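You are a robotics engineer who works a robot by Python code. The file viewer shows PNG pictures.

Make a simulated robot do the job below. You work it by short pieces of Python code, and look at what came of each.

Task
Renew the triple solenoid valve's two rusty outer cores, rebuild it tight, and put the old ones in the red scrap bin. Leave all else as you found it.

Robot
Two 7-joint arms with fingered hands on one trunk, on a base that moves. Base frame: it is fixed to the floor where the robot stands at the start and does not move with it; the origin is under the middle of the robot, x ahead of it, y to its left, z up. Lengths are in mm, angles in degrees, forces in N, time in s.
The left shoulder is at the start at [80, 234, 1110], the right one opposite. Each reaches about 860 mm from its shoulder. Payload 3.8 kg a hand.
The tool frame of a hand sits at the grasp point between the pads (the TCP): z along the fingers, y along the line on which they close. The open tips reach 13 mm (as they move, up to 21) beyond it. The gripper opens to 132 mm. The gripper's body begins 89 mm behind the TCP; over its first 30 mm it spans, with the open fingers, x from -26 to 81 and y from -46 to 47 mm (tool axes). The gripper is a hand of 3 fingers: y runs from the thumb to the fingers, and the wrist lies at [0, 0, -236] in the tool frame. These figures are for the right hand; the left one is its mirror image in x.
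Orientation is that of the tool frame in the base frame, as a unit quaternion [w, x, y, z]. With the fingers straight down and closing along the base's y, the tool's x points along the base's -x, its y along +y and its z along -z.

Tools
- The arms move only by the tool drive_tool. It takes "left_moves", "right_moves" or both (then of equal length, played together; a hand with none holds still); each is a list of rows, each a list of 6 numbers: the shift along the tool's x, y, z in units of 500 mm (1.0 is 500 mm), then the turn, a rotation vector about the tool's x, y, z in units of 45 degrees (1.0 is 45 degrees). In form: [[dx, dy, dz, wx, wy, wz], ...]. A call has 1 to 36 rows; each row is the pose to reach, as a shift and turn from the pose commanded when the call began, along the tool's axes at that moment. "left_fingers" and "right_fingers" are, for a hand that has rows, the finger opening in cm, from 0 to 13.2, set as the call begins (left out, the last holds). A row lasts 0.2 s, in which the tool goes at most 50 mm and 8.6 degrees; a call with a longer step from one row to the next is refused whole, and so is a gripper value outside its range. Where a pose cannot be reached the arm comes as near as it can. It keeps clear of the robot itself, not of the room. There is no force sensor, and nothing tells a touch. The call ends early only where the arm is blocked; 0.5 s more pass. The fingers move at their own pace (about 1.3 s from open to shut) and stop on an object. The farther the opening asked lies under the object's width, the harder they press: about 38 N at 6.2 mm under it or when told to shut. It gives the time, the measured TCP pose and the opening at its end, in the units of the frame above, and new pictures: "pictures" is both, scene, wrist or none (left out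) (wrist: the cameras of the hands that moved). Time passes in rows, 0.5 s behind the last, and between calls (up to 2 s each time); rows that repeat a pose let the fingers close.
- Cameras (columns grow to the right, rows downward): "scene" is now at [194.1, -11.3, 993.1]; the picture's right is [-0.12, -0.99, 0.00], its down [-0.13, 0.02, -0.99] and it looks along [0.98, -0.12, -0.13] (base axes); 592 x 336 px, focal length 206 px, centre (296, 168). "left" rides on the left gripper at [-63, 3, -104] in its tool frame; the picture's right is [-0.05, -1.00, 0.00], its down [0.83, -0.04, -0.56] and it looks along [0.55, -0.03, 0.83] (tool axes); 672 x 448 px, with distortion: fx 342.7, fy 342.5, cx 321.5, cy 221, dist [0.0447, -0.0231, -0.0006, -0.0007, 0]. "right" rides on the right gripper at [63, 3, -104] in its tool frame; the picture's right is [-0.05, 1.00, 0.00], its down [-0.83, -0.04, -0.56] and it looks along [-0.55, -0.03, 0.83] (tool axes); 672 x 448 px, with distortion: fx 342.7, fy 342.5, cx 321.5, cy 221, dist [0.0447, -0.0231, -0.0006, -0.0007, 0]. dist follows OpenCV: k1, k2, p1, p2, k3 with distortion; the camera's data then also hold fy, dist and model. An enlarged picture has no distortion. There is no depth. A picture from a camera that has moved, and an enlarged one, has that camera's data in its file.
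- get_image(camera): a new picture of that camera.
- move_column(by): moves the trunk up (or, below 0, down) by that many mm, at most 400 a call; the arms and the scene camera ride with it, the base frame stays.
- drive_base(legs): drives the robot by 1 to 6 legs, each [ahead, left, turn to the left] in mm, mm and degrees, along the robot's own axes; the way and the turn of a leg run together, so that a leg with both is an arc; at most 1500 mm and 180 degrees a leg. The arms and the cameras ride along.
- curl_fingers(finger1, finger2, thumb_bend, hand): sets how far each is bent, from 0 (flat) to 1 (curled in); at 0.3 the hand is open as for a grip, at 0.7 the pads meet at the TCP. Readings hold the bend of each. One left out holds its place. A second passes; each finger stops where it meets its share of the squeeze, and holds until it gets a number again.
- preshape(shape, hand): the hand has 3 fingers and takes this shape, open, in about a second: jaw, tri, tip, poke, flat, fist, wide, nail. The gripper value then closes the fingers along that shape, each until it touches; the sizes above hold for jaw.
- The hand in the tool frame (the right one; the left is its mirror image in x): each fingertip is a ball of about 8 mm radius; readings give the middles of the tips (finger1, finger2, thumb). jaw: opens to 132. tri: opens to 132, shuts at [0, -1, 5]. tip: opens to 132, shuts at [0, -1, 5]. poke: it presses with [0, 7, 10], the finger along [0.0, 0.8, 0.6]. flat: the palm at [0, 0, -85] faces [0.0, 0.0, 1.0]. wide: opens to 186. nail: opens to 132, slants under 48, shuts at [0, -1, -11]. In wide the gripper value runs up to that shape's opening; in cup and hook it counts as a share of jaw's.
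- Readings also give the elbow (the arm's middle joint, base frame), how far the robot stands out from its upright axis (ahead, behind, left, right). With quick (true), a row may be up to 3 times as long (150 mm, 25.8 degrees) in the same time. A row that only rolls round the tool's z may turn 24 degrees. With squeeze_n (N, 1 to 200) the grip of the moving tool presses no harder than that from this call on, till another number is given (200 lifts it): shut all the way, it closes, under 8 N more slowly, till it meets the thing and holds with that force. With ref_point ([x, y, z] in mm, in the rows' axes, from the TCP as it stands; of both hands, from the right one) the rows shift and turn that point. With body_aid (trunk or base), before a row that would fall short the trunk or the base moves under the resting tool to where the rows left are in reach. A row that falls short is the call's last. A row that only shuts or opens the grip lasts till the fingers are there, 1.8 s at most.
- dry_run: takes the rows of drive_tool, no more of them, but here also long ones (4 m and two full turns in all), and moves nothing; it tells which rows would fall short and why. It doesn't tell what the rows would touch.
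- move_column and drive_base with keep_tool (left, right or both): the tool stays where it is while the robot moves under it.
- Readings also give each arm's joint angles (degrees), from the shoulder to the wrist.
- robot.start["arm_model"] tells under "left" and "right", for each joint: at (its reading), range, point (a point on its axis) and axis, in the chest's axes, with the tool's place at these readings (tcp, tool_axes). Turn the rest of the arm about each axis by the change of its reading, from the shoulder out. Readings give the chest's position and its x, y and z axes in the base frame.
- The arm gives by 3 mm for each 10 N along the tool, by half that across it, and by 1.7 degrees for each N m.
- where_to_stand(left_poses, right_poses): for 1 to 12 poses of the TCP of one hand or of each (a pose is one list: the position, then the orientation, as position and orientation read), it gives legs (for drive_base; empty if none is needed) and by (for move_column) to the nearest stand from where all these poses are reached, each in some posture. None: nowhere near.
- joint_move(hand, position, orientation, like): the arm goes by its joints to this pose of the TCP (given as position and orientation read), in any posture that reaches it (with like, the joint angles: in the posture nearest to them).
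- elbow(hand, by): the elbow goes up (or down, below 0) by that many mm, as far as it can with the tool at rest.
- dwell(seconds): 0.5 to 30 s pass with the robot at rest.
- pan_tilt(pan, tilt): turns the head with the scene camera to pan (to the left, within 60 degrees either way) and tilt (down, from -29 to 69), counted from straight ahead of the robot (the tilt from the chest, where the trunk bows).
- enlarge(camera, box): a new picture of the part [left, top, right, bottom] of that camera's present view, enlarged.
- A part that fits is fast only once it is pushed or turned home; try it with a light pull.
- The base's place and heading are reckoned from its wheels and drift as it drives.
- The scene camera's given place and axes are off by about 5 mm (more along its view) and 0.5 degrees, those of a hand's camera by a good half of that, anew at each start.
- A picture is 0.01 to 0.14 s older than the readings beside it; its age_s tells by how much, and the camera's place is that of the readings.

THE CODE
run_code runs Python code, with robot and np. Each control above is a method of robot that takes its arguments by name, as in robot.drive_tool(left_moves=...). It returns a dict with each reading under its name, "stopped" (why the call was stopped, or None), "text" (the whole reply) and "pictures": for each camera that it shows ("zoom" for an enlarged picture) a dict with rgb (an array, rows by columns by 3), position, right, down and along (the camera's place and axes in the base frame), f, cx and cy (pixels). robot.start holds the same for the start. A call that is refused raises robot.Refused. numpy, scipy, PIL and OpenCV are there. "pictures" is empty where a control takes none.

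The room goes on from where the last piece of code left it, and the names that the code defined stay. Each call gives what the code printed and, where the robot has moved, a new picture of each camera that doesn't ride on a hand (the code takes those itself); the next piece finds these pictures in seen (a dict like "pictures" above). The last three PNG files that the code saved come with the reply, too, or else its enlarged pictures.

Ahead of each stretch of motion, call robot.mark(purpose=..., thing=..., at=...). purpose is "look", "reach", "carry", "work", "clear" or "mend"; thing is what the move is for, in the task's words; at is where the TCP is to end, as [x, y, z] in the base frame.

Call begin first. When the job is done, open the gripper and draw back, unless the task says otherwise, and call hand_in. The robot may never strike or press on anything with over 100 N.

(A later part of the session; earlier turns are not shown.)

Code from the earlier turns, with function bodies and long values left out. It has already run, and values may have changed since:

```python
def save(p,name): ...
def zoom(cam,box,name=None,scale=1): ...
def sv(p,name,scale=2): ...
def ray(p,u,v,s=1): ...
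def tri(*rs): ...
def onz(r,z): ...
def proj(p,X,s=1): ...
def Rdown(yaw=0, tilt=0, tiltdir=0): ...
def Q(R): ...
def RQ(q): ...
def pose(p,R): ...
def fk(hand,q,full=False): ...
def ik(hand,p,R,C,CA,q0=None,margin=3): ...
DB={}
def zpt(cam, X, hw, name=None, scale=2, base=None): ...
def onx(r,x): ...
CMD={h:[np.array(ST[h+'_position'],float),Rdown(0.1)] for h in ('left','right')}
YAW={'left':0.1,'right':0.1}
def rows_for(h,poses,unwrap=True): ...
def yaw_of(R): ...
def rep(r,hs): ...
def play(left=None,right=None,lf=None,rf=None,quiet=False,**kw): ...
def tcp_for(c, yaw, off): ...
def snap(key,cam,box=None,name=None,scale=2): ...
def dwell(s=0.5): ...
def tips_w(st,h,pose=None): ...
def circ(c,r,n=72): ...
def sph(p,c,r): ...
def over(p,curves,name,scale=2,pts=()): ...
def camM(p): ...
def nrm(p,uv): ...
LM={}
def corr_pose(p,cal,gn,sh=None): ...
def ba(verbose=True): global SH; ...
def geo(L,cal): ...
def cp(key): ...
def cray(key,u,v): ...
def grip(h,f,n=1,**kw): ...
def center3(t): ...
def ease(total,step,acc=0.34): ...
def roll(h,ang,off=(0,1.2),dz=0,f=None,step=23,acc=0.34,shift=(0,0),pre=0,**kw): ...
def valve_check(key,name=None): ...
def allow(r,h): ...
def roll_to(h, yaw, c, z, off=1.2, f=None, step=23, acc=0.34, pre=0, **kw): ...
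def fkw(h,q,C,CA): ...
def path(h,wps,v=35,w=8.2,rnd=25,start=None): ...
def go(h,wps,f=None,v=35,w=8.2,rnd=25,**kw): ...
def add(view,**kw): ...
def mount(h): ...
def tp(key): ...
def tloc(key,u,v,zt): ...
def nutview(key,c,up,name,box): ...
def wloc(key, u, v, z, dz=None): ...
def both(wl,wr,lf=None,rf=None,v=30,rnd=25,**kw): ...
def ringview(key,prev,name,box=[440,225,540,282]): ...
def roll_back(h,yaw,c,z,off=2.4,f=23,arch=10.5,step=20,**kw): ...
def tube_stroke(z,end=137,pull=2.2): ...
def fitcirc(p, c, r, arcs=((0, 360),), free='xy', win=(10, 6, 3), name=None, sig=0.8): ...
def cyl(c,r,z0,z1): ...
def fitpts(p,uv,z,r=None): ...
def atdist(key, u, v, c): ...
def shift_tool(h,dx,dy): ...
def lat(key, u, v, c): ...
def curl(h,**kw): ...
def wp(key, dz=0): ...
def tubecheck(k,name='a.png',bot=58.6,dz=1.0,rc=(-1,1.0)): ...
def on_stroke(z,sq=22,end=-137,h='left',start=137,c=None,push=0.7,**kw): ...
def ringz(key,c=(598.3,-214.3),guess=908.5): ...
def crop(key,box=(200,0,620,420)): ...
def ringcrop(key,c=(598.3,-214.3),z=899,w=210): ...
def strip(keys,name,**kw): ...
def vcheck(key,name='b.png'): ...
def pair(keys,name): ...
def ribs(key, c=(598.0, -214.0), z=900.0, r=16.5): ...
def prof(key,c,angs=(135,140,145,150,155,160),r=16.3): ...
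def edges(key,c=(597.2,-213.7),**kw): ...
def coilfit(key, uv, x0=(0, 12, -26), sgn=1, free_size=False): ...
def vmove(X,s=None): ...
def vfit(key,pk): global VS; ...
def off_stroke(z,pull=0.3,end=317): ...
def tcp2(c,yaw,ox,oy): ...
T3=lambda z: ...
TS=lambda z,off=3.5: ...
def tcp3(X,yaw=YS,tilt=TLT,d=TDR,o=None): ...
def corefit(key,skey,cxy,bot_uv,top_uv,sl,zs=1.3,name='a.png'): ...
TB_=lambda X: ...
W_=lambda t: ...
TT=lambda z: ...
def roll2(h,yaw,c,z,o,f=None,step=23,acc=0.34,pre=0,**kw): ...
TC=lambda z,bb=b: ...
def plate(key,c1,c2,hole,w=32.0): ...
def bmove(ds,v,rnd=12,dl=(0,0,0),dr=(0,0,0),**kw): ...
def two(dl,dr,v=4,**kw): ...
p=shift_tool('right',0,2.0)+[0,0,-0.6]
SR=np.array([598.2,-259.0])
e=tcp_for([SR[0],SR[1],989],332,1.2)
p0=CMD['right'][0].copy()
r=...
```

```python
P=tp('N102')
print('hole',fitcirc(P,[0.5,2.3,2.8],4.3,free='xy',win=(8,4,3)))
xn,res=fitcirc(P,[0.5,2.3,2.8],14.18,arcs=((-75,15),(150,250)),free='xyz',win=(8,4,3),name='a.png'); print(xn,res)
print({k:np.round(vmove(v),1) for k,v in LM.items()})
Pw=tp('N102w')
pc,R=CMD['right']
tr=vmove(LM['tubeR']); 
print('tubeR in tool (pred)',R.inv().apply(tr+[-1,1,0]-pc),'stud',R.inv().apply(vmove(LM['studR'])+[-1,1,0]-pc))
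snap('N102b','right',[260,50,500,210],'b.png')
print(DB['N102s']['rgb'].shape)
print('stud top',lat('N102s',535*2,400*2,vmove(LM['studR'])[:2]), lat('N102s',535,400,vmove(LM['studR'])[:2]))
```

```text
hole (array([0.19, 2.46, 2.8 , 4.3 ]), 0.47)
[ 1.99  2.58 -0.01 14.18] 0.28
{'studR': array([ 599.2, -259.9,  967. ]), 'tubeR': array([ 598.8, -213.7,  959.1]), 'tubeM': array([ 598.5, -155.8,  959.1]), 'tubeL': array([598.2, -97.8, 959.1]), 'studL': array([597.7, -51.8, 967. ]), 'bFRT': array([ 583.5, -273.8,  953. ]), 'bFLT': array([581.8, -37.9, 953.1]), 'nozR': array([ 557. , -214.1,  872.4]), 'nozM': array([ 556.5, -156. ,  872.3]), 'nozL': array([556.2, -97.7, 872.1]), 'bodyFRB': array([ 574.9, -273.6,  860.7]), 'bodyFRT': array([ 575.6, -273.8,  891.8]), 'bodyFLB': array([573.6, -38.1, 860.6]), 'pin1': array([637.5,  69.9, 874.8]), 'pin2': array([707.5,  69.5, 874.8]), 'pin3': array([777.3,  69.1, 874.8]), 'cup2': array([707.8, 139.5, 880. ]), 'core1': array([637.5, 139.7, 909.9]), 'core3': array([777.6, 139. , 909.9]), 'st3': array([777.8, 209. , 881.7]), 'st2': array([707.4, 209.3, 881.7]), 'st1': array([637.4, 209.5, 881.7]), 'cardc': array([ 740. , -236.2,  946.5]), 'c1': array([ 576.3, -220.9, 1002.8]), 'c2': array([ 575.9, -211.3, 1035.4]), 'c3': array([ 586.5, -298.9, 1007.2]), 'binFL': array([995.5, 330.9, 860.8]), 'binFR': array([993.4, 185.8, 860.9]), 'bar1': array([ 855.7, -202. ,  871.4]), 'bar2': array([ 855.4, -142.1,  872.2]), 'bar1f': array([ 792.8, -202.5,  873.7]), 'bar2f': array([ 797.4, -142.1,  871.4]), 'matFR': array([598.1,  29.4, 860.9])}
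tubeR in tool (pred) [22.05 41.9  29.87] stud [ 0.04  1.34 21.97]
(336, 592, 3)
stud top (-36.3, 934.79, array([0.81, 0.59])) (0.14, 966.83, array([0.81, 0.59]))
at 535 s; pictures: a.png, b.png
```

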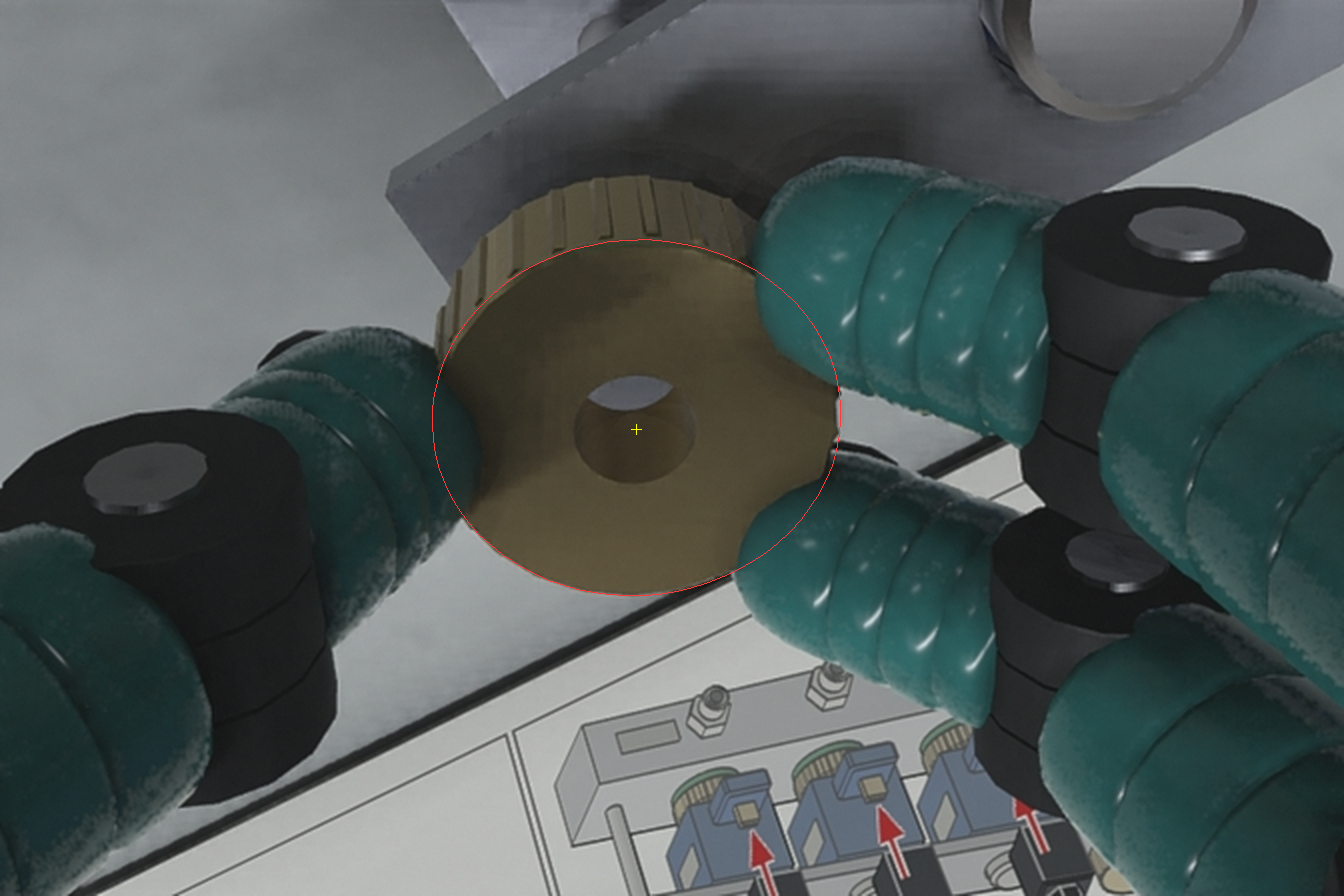

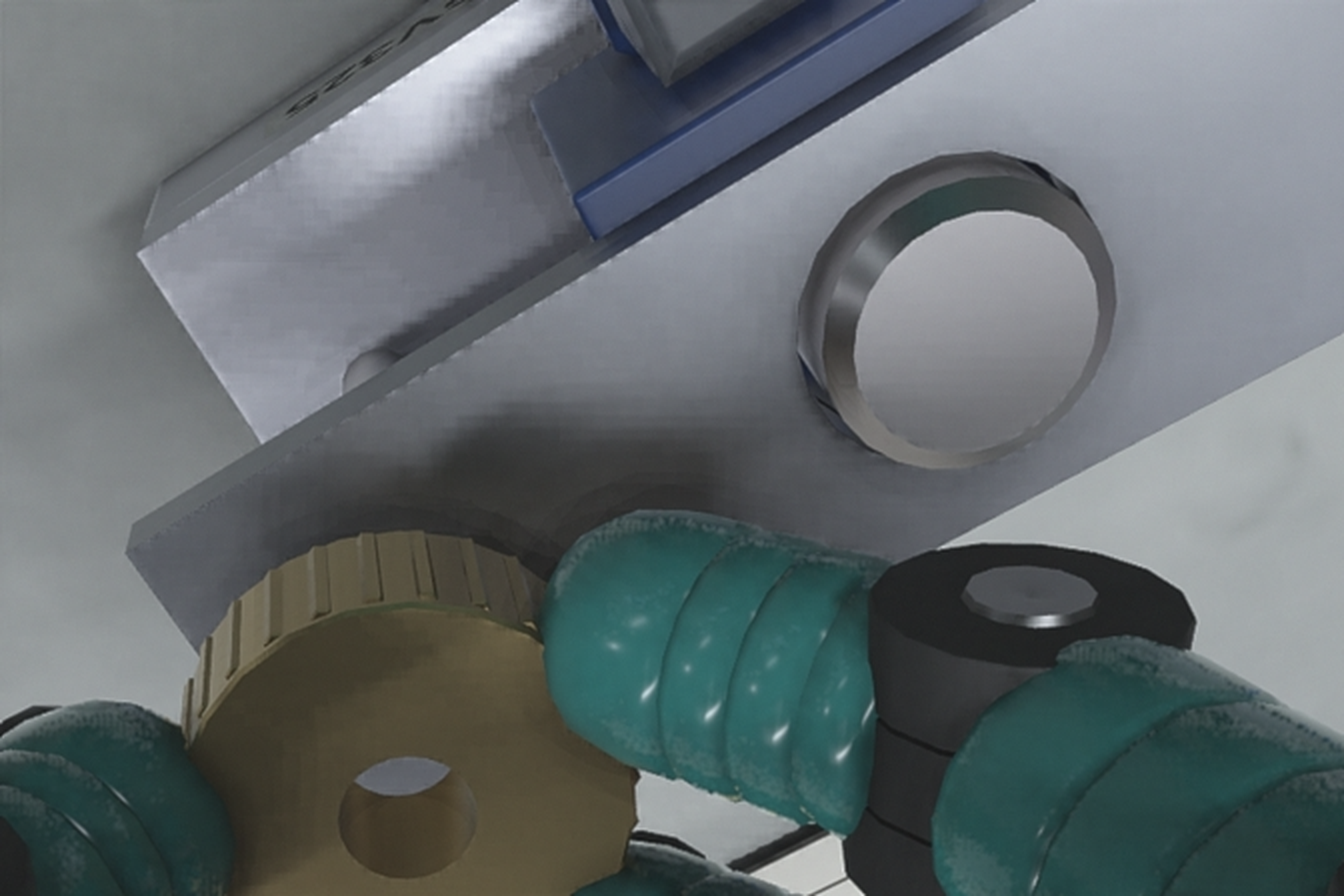

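```python
Pb=tp('N102b')
t0=tloc('N102b',976,332,29.9); print(t0)
xt,res=fitcirc(Pb,t0,8.0,free='xyr',win=(10,5,3),name='a.png'); print(xt,res)
cn=tloc('N102b',126,551,36.0); print('corner',cn)
# model relation
Rm=CMD['right'][1]
for k,obs in (('tubeR',xt[:3]),('bFRT',cn)):
    d=Rm.inv().apply(vmove(LM['studR'])-vmove(LM[k])); print(k,'-> stud in tool',obs+d)
print('edge dir',Rm.apply(tloc('N102b',1034,1,36)-cn))
c=vmove(LM['studR'])[:2]
print('nut right edge',lat('N102s',796,235,c),lat('N102s',783,335,c),'top',lat('N102s',640,216,c),'bot',lat('N102s',640,348,c))
```

```text
[20.75 43.1  29.9 ]
[20.47 43.11 29.9   8.23] 0.23
corner [  5.8  -17.61  36.  ]
tubeR -> stud in tool [-1.54  2.55 22.01]
bFRT -> stud in tool [-1.56  2.07 22.02]
edge dir [-0.57 72.4   0.  ]
nut right edge (-15.31, 984.51, array([0.81, 0.59])) (-15.51, 974.93, array([0.81, 0.59])) top (-5.17, 985.95, array([0.81, 0.59])) bot (-6.51, 972.83, array([0.81, 0.59]))
at 535 s; pictures: a.png
```

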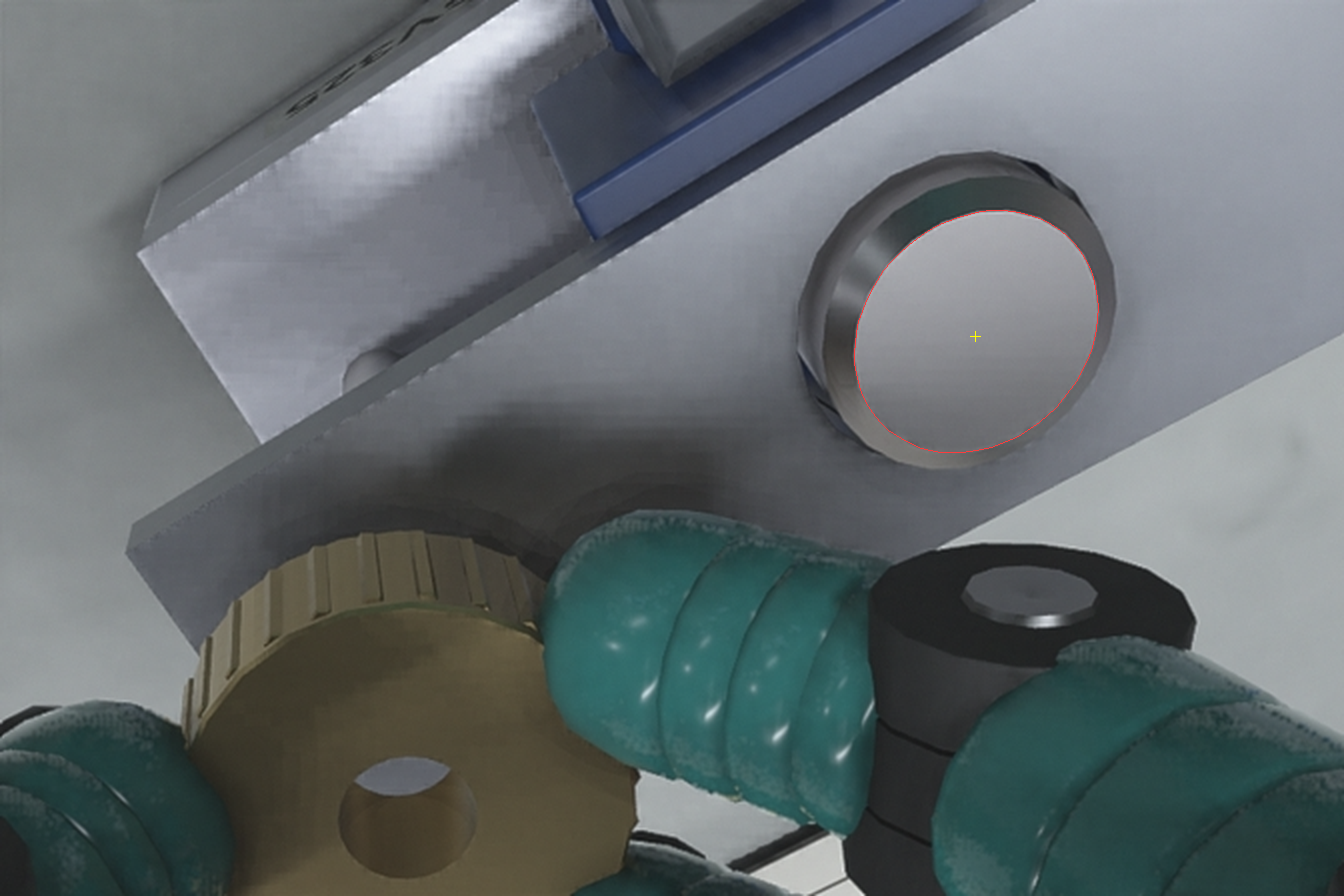

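```python
p=shift_tool('right',-1.6,-0.1); p[2]=983.3
r=go('right',[(p,332)],v=4)
def stud_in_tool(key,h,box,tube,stud,name=None):
    snap(key,h,box); P=tp(key); pc,R=CMD[h]; off=np.array([-1,1,0]) if h=='right' else np.array([1.1,-0.1,0.8])
    t=R.inv().apply(vmove(LM[tube])+off-pc)
    xt,res=fitcirc(P,t+GUESS,8.23,free='xy',win=(12,6,3),name=name)
    return xt[:3]+R.inv().apply(vmove(LM[stud])-vmove(LM[tube])),res,xt[:3]-t
GUESS=np.array([-1.5,1.2,0])
print(stud_in_tool('N103b','right',[260,50,500,210],'tubeR','studR','a.png'))
snap('N103','right',[205,110,475,290])
print('hole',fitcirc(tp('N103'),[0.2,2.4,2.9],4.3,free='xy',win=(8,4,3)))
nutview('N103s',vmove(LM['studR']),15,'b.png',[470,135,570,202])
```

```text
right t 536.2 pos [ 598.9 -261.   983.1] err [-0.1 -0.1 -0.2] rot err [ 0.03  0.11 -0.49] yaw 332.0 w 20.2 tips [[11.9, 18.6, 4.5], [-11.9, 16.4, 4.6], [-0.4, -16.8, 4.2]] q [101.2, 86.7, -52.6, 132.5, -69.2, 97.1, -168.9]
(array([ 0.71,  1.16, 16.27]), 0.43, array([-0.93, -0.28,  0.  ]))
hole (array([0.15, 2.46, 2.9 , 4.3 ]), 0.51)
at 536 s; pictures: scene, a.png, b.png
```

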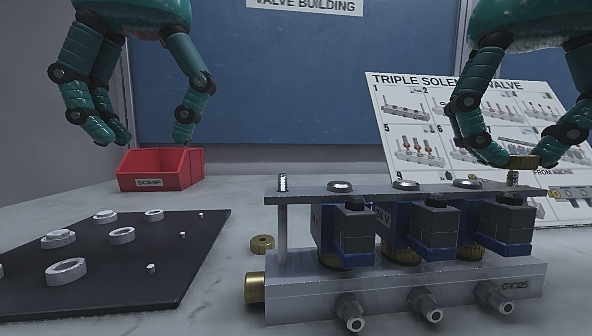

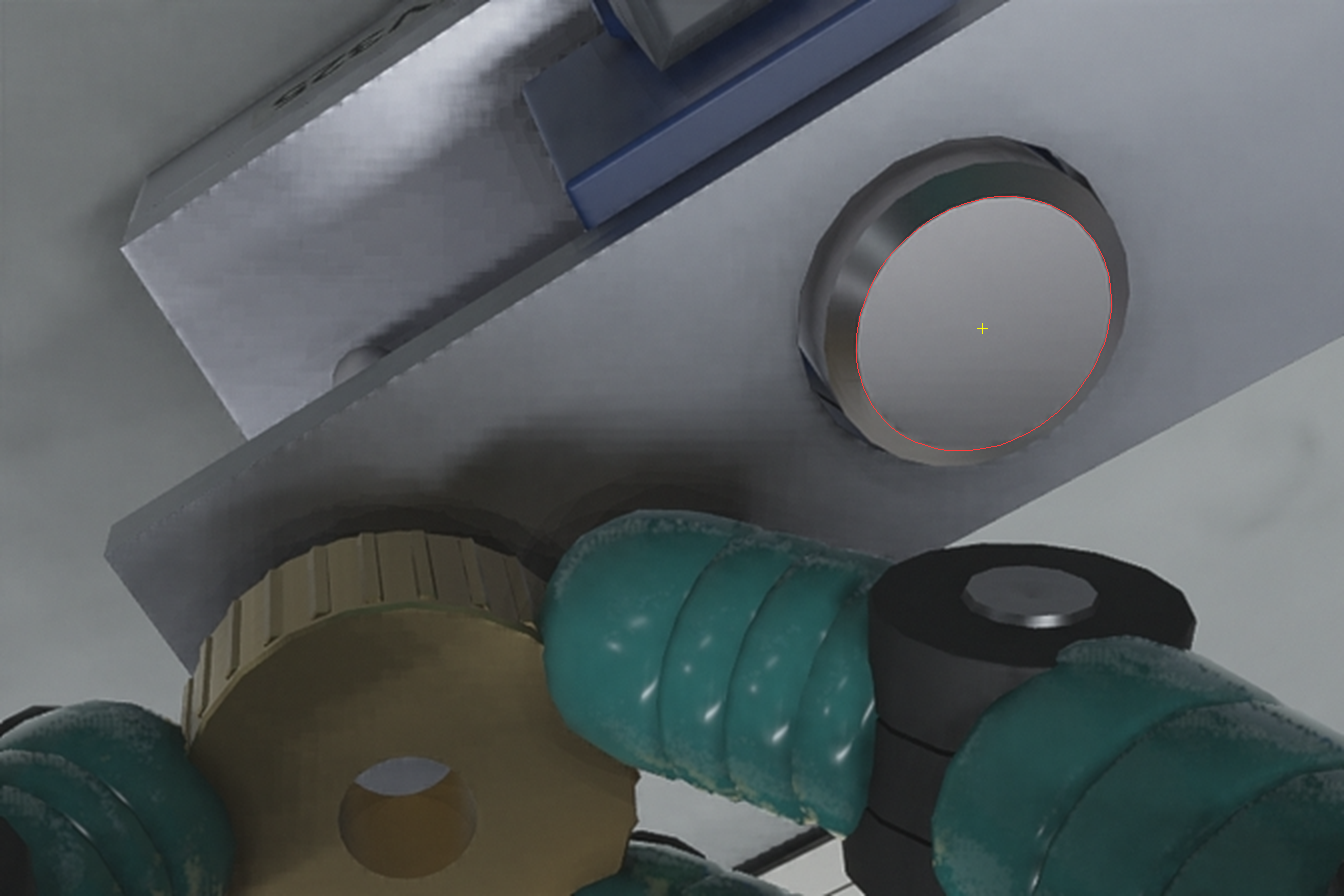

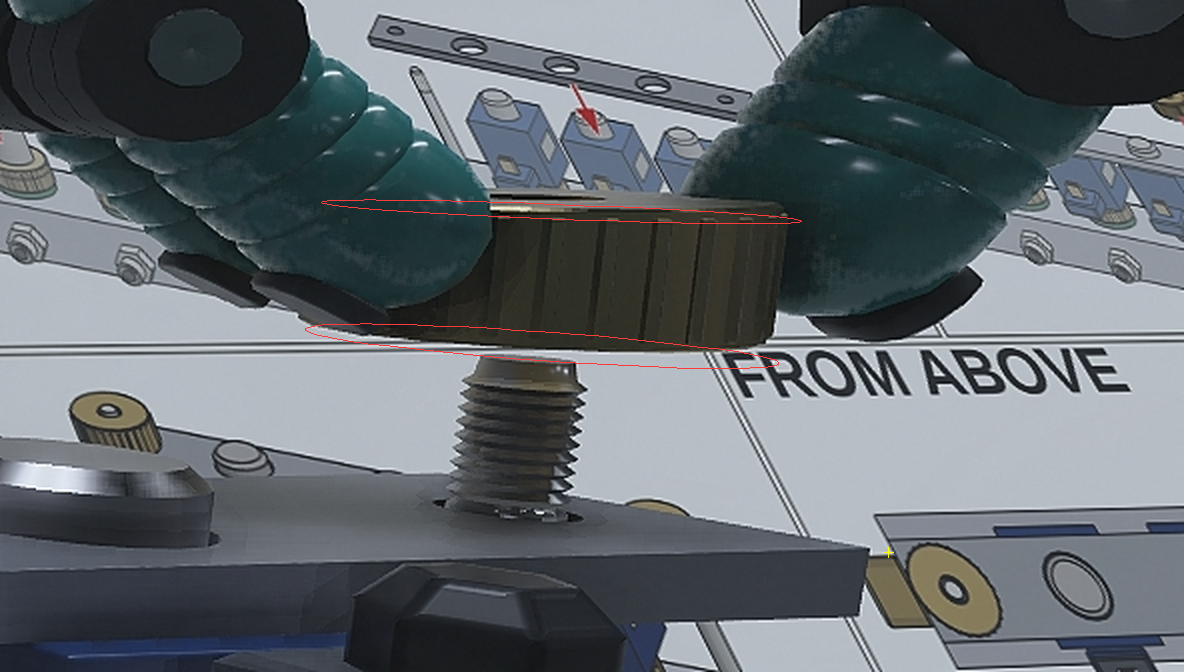

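```python
p=shift_tool('right',0.35,-0.7); p1=p.copy(); p1[2]=981.5; p[2]=973.0
r=go('right',[(p1,332),(p,332)],v=3,rnd=1)
print(stud_in_tool('N104b','right',[260,50,500,210],'tubeR','studR'))
snap('N104','right',[205,110,475,290],'a.png')
print('hole',fitcirc(tp('N104'),[0.2,2.4,2.9],4.3,free='xy',win=(8,4,3)))
nutview('N104s',vmove(LM['studR']),5,'b.png',[470,145,570,202])
```

```text
right t 537.7 pos [ 598.9 -262.8  972.3] err [ 0.54 -1.45 -0.7 ] rot err [-0.  -0.  -0.6] yaw 332.0 w 20.2 tips [[11.9, 18.6, 4.5], [-11.9, 16.4, 4.6], [-0.4, -16.8, 4.2]] q [99.6, 87.1, -53.0, 133.5, -70.7, 95.7, -168.9]
(array([0.32, 2.57, 5.97]), 0.23, array([-0.97,  0.43,  0.  ]))
hole (array([-0.01,  2.48,  2.9 ,  4.3 ]), 0.48)
at 538 s; pictures: scene, a.png, b.png
```

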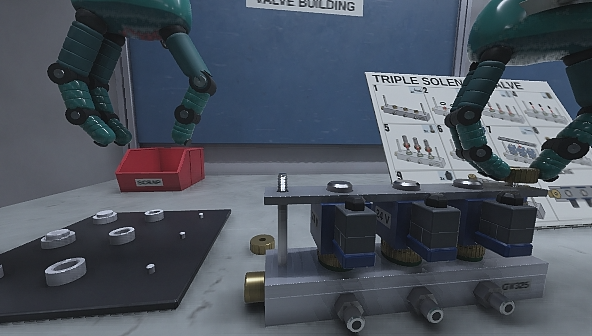

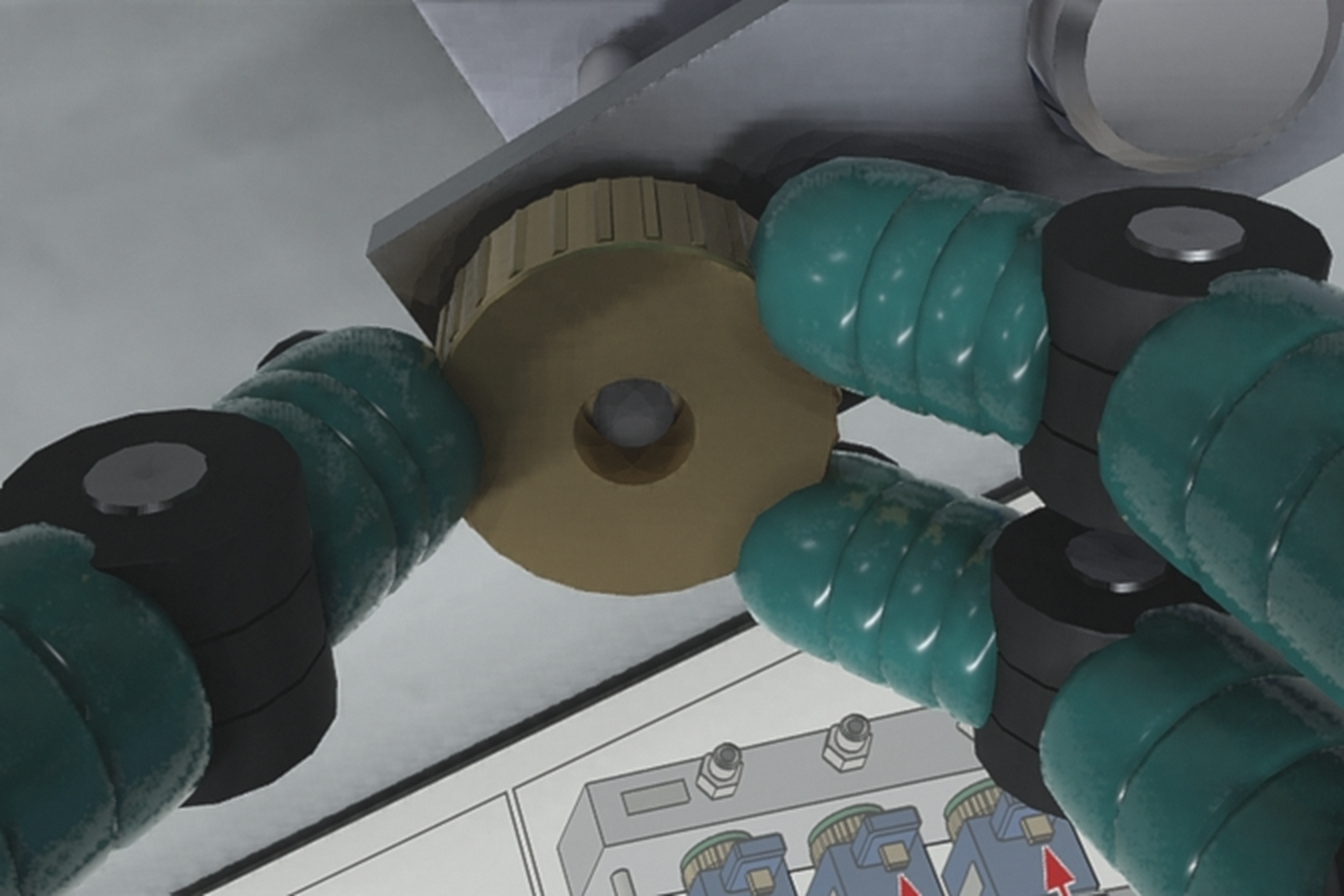

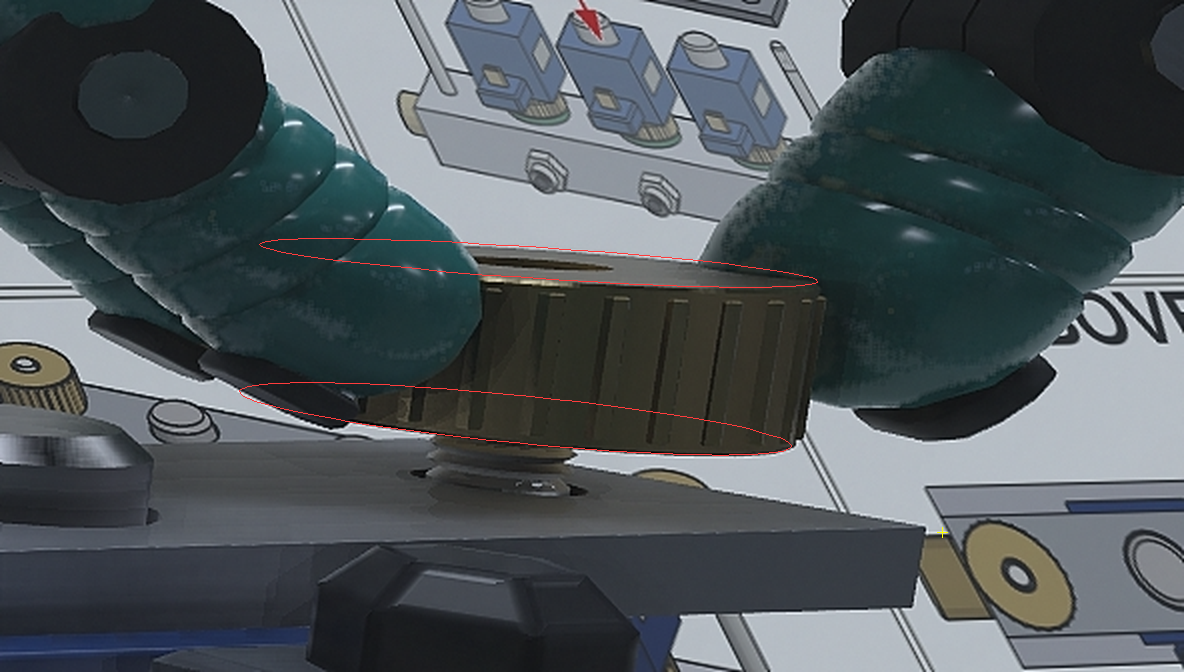

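```python
SR=np.array([599.0,-259.1])
robot.mark(purpose='work',thing='right thumb nut',at=[599.,-259.,971.])
r=roll_to('right',-2,SR,971.2,off=2.3,step=20,acc=0.34)
print(center3(r['right_fingertips']))
snap('N105','right',[205,110,475,290],'a.png')
nutview('N105s',vmove(LM['studR']),3.85,'b.png',[470,145,570,202])
```

```text
right t 542.0 pos [ 599.5 -260.8  971.7] err [0.58 0.6  0.5 ] rot err [ 0.11 -0.23 -0.64] yaw -2.0 w 20.6 tips [[12.1, 17.7, 4.3], [-11.9, 16.4, 4.6], [-0.3, -17.3, 4.3]] q [116.2, 90.4, -73.5, 134.2, -70.0, 88.2, 162.8]
(array([0.92, 1.97]), np.float64(19.303782178162567))
at 542 s; pictures: scene, a.png, b.png
```

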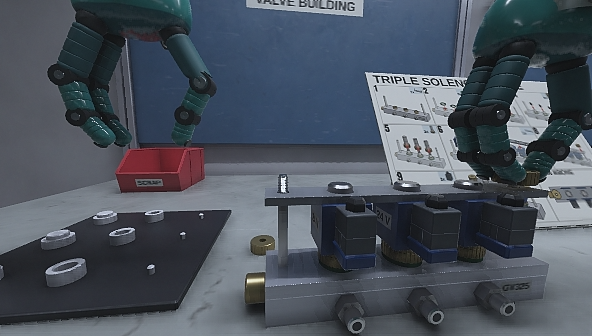

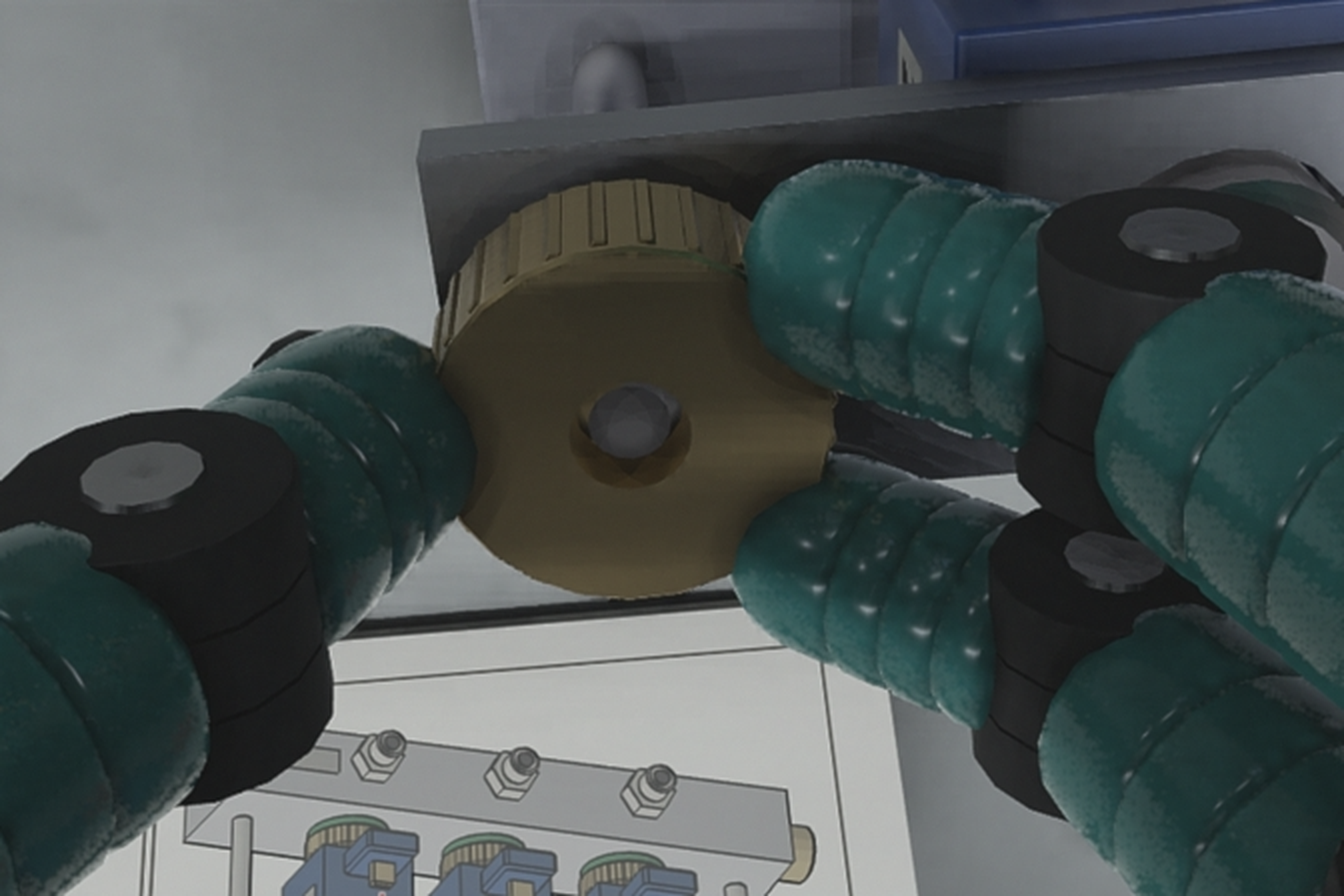

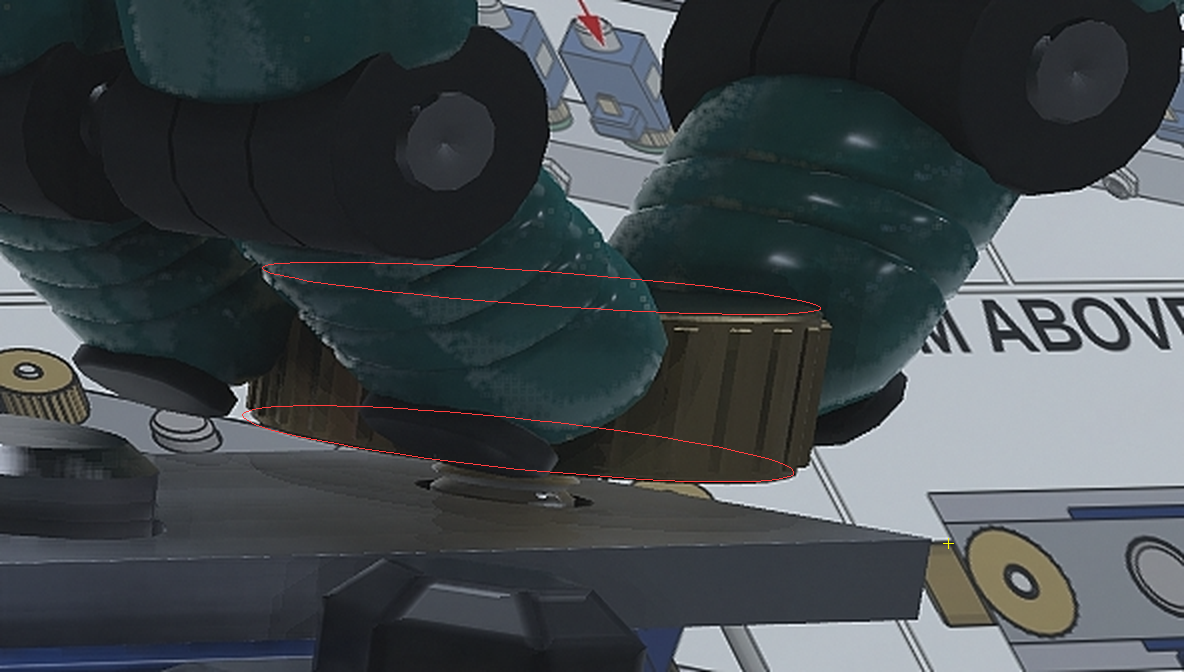

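```python
def nut_on(h,c,z,start,end,sq=22,off=1.6,step=23,drop=None):
    r=roll_back(h,start,c,z,off=1.2,f=36,arch=0,step=23,quiet=True)
    if r['stopped']: return r
    r=grip(h,0,squeeze_n=sq,quiet=True); print('grip',center3(r[h+'_fingertips']),r[h+'_gripper_width'])
    r=roll_to(h,end,c,z-(abs(end-start)/360*1.25 if drop is None else drop),off=off,acc=0.5,step=step); print(center3(r[h+'_fingertips'])); return r
r=nut_on('right',SR,971.5,332,-2)
nutview('N106s',vmove(LM['studR']),2.7,'a.png',[470,145,570,202])
if not r['stopped']:
    r=nut_on('right',SR,970.4,332,-2)
nutview('N107s',vmove(LM['studR']),1.53,'b.png',[470,145,570,202])
snap('N107','right',[205,110,475,290],'c.png');
```

```text
grip (array([0.34, 1.9 ]), np.float64(19.904588174599198)) 21.7
right t 551.7 pos [ 599.5 -260.8  970.9] err [ 0.56 -0.1   0.56] rot err [-0.   -0.23 -0.52] yaw -2.0 w 18.6 tips [[11.4, 19.0, 5.1], [-11.9, 17.6, 5.1], [-0.1, -18.0, 4.6]] q [118.4, 90.6, -75.2, 134.5, -69.5, 88.0, 162.8]
(array([0.73, 2.03]), np.float64(20.04702517016689))
grip (array([0.34, 1.25]), np.float64(20.155499554838176)) 22.0
right t 561.4 pos [ 598.5 -260.1  968.4] err [-0.44  0.6  -0.84] rot err [-0.23  0.   -0.18] yaw -2.0 w 21.0 tips [[12.2, 16.7, 4.7], [-11.2, 17.6, 5.9], [-0.7, -17.8, 3.1]] q [115.4, 89.9, -73.1, 134.4, -70.4, 88.4, 163.0]
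(array([-0.1 ,  1.64]), np.float64(19.44551373503004))
at 561 s; pictures: scene, a.png, b.png, c.png
```

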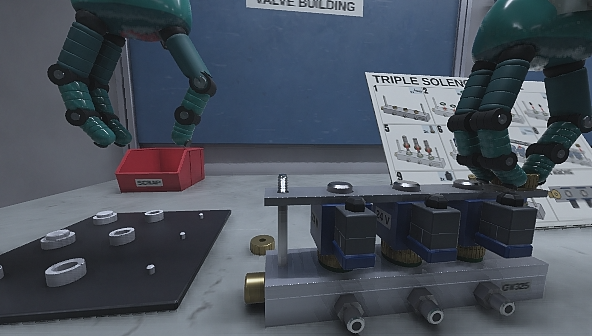

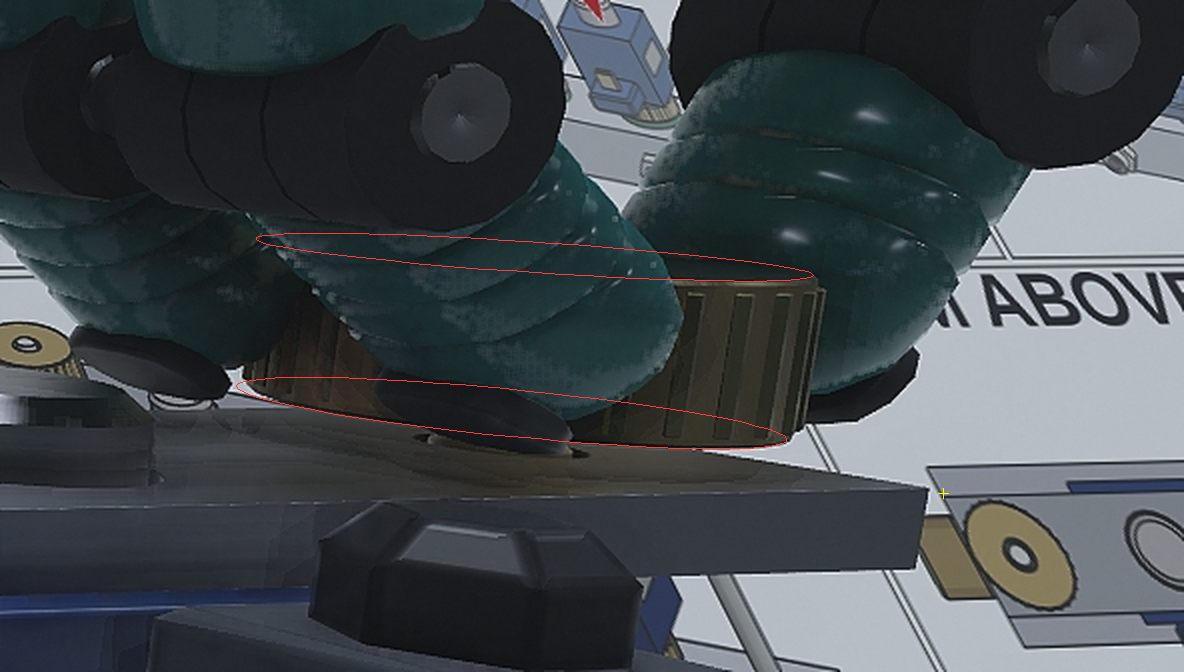

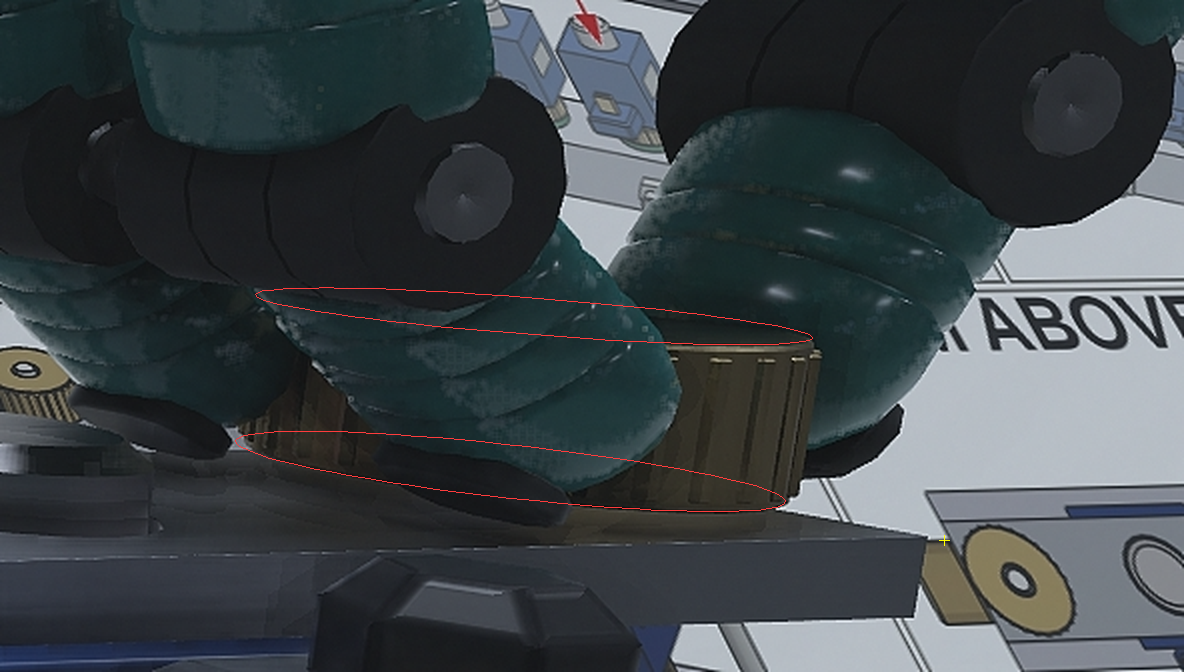

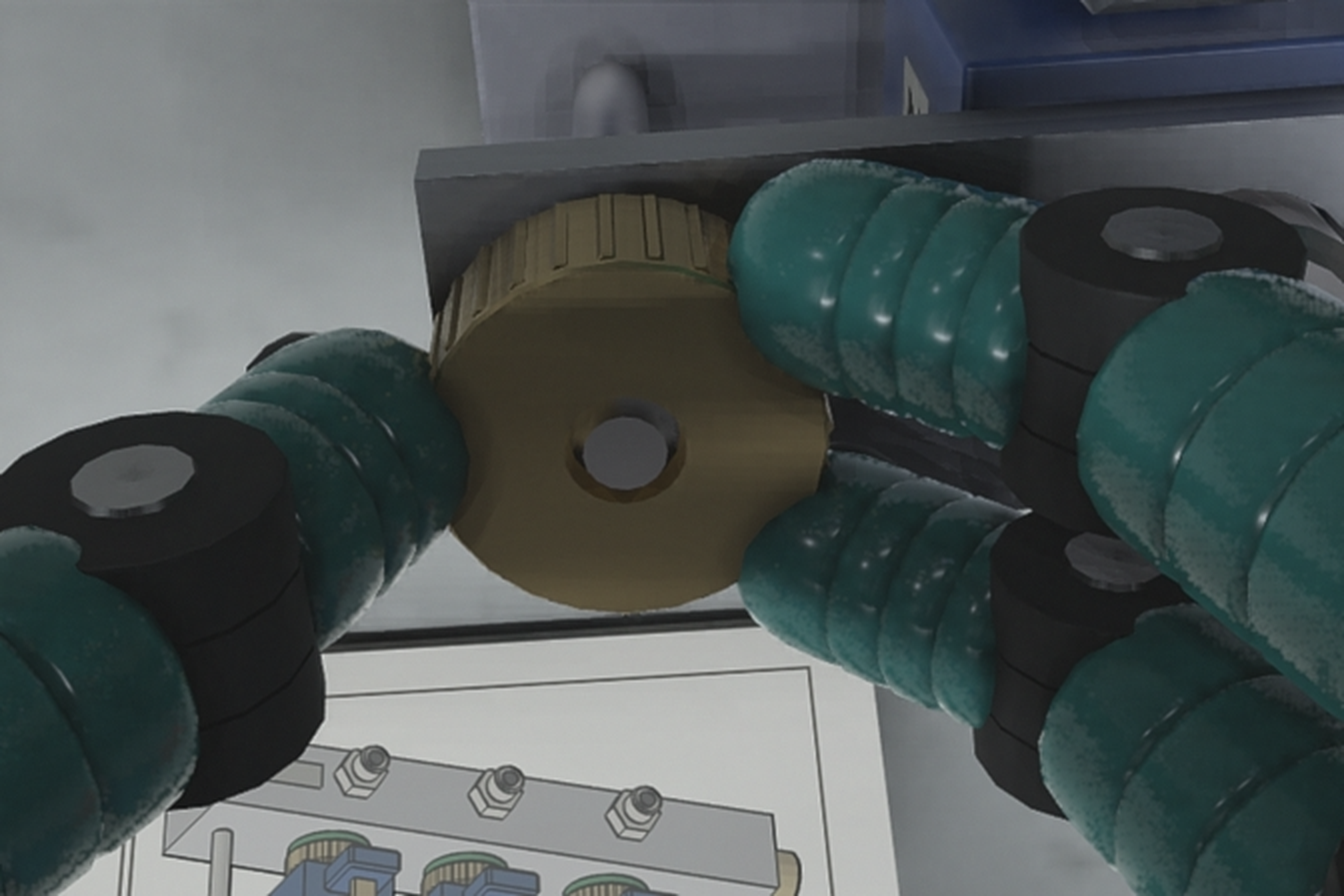

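```python
r=nut_on('right',SR,969.5,332,-2,drop=0.9)
nutview('N108s',vmove(LM['studR']),0.37,'b.png',[470,145,570,202])
snap('N108','right',[205,110,475,290],'c.png');
```

```text
grip (array([1.18, 0.86]), np.float64(20.989843038083265)) 22.5
right t 571.1 pos [ 600.3 -261.   967.6] err [ 1.36 -0.3  -1.  ] rot err [ 0.23 -0.23 -0.29] yaw -2.0 w 21.9 tips [[12.2, 17.4, 4.7], [-12.0, 17.2, 5.2], [-0.8, -17.2, 3.2]] q [115.4, 90.1, -73.8, 134.5, -70.7, 87.6, 162.8]
(array([0.23, 2.16]), np.float64(19.384152049364463))
at 571 s; pictures: scene, b.png, c.png
```

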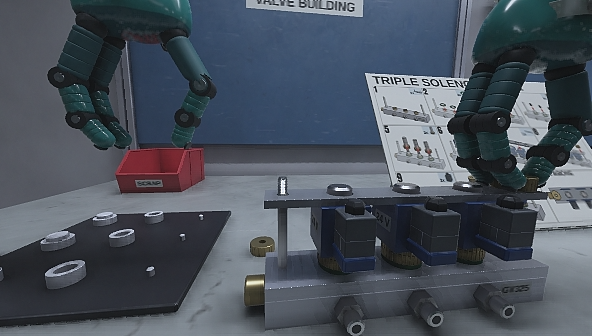

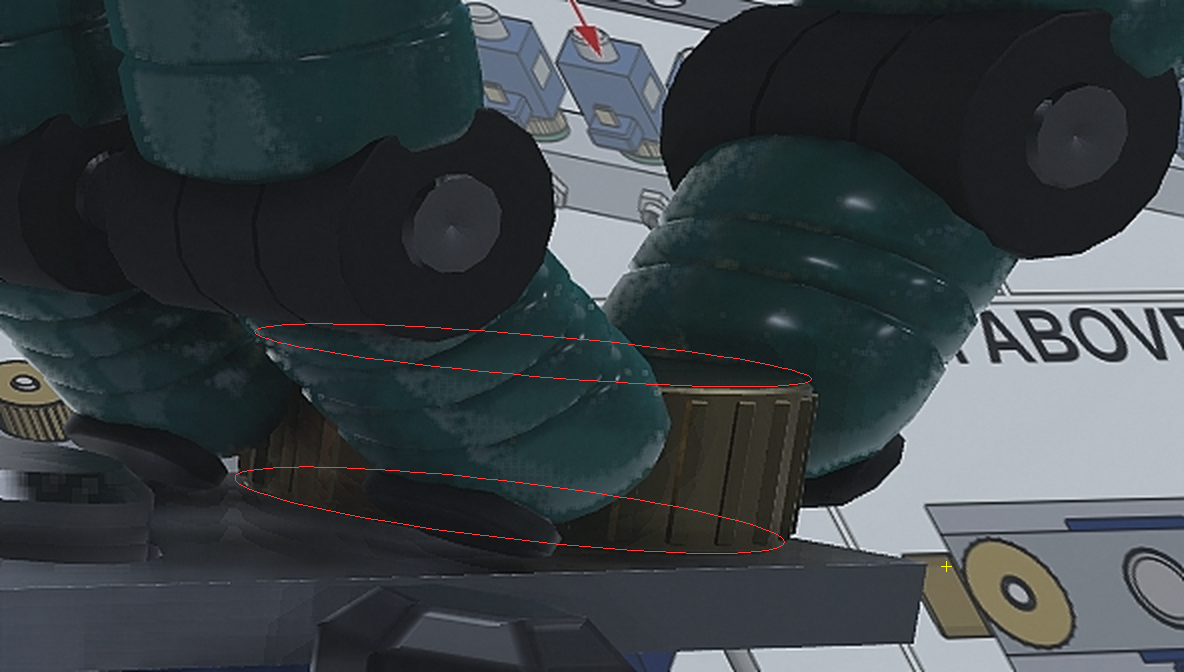

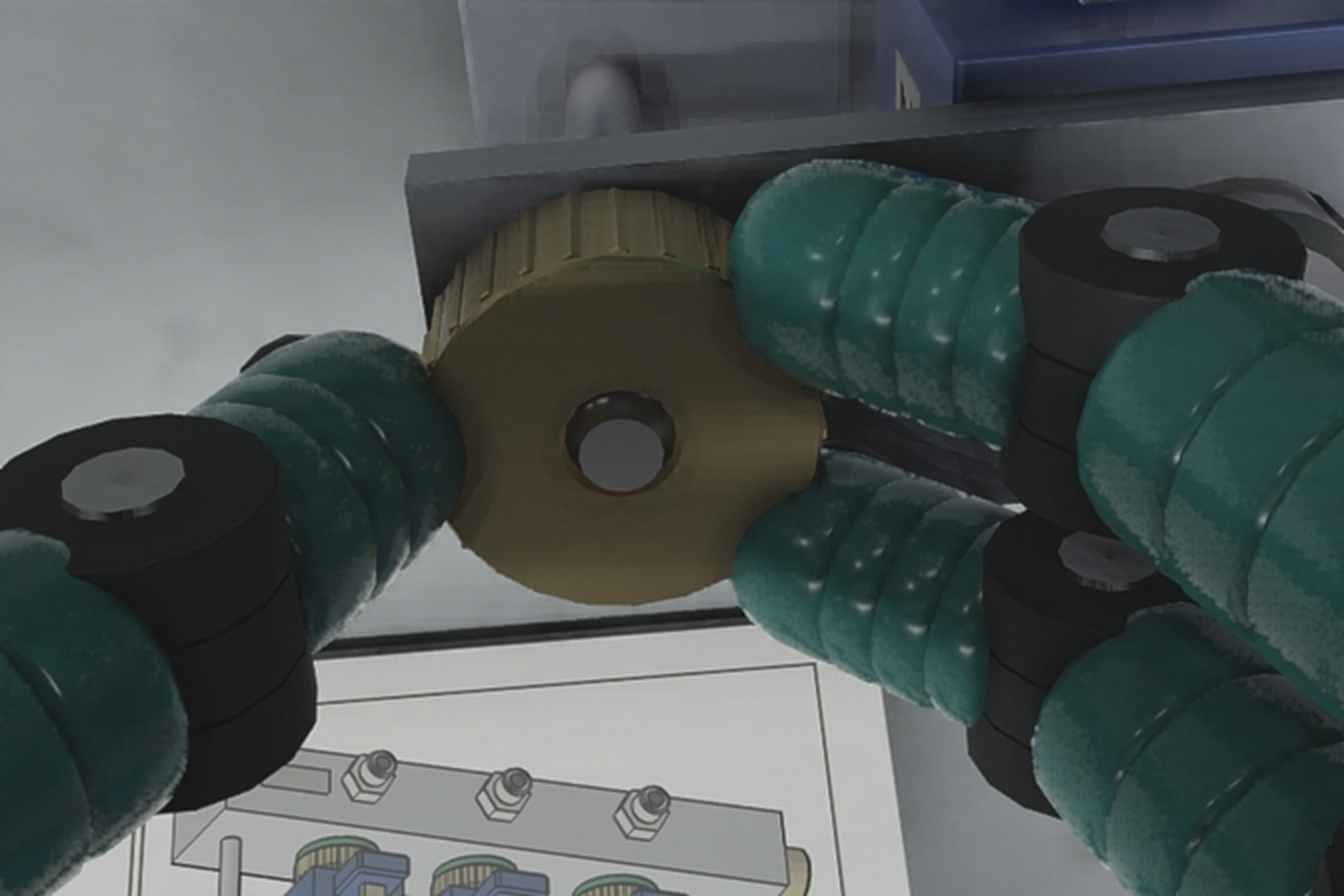

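```python
r=roll_back('right',230,SR,968.5,off=1.2,f=36,arch=0,step=23,quiet=True)
r=grip('right',0,squeeze_n=32)
snap('N109','right',[255,130,405,230])
r=roll_to('right',110,SR,968.3,off=1.6,step=14,acc=0.5)
snap('N110','right',[255,130,405,230])
pair(['N109','N110'],'a.png')
nutview('N110s',vmove(LM['studR']),0,'b.png',[470,145,570,202])
```

```text
right t 576.4 pos [ 598.4 -258.7  967.6] err [ 0.32 -0.37 -0.9 ] rot err [-0.06 -0.15 -0.31] yaw 230.0 w 20.5 tips [[12.6, 16.9, 5.0], [-12.0, 15.3, 5.6], [0.3, -19.0, 3.6]] q [105.4, 88.2, -60.3, 134.3, -70.8, 92.7, -67.2]
right t 578.8 pos [ 600.  -258.3  967. ] err [-0.5   0.25 -1.3 ] rot err [-0.03  0.16 -0.37] yaw 110.0 w 21.0 tips [[12.1, 15.8, 3.3], [-11.6, 14.6, 4.4], [0.3, -19.0, 3.6]] q [111.3, 88.9, -67.6, 133.9, -70.3, 90.3, 51.9]
at 579 s; pictures: scene, a.png, b.png
```

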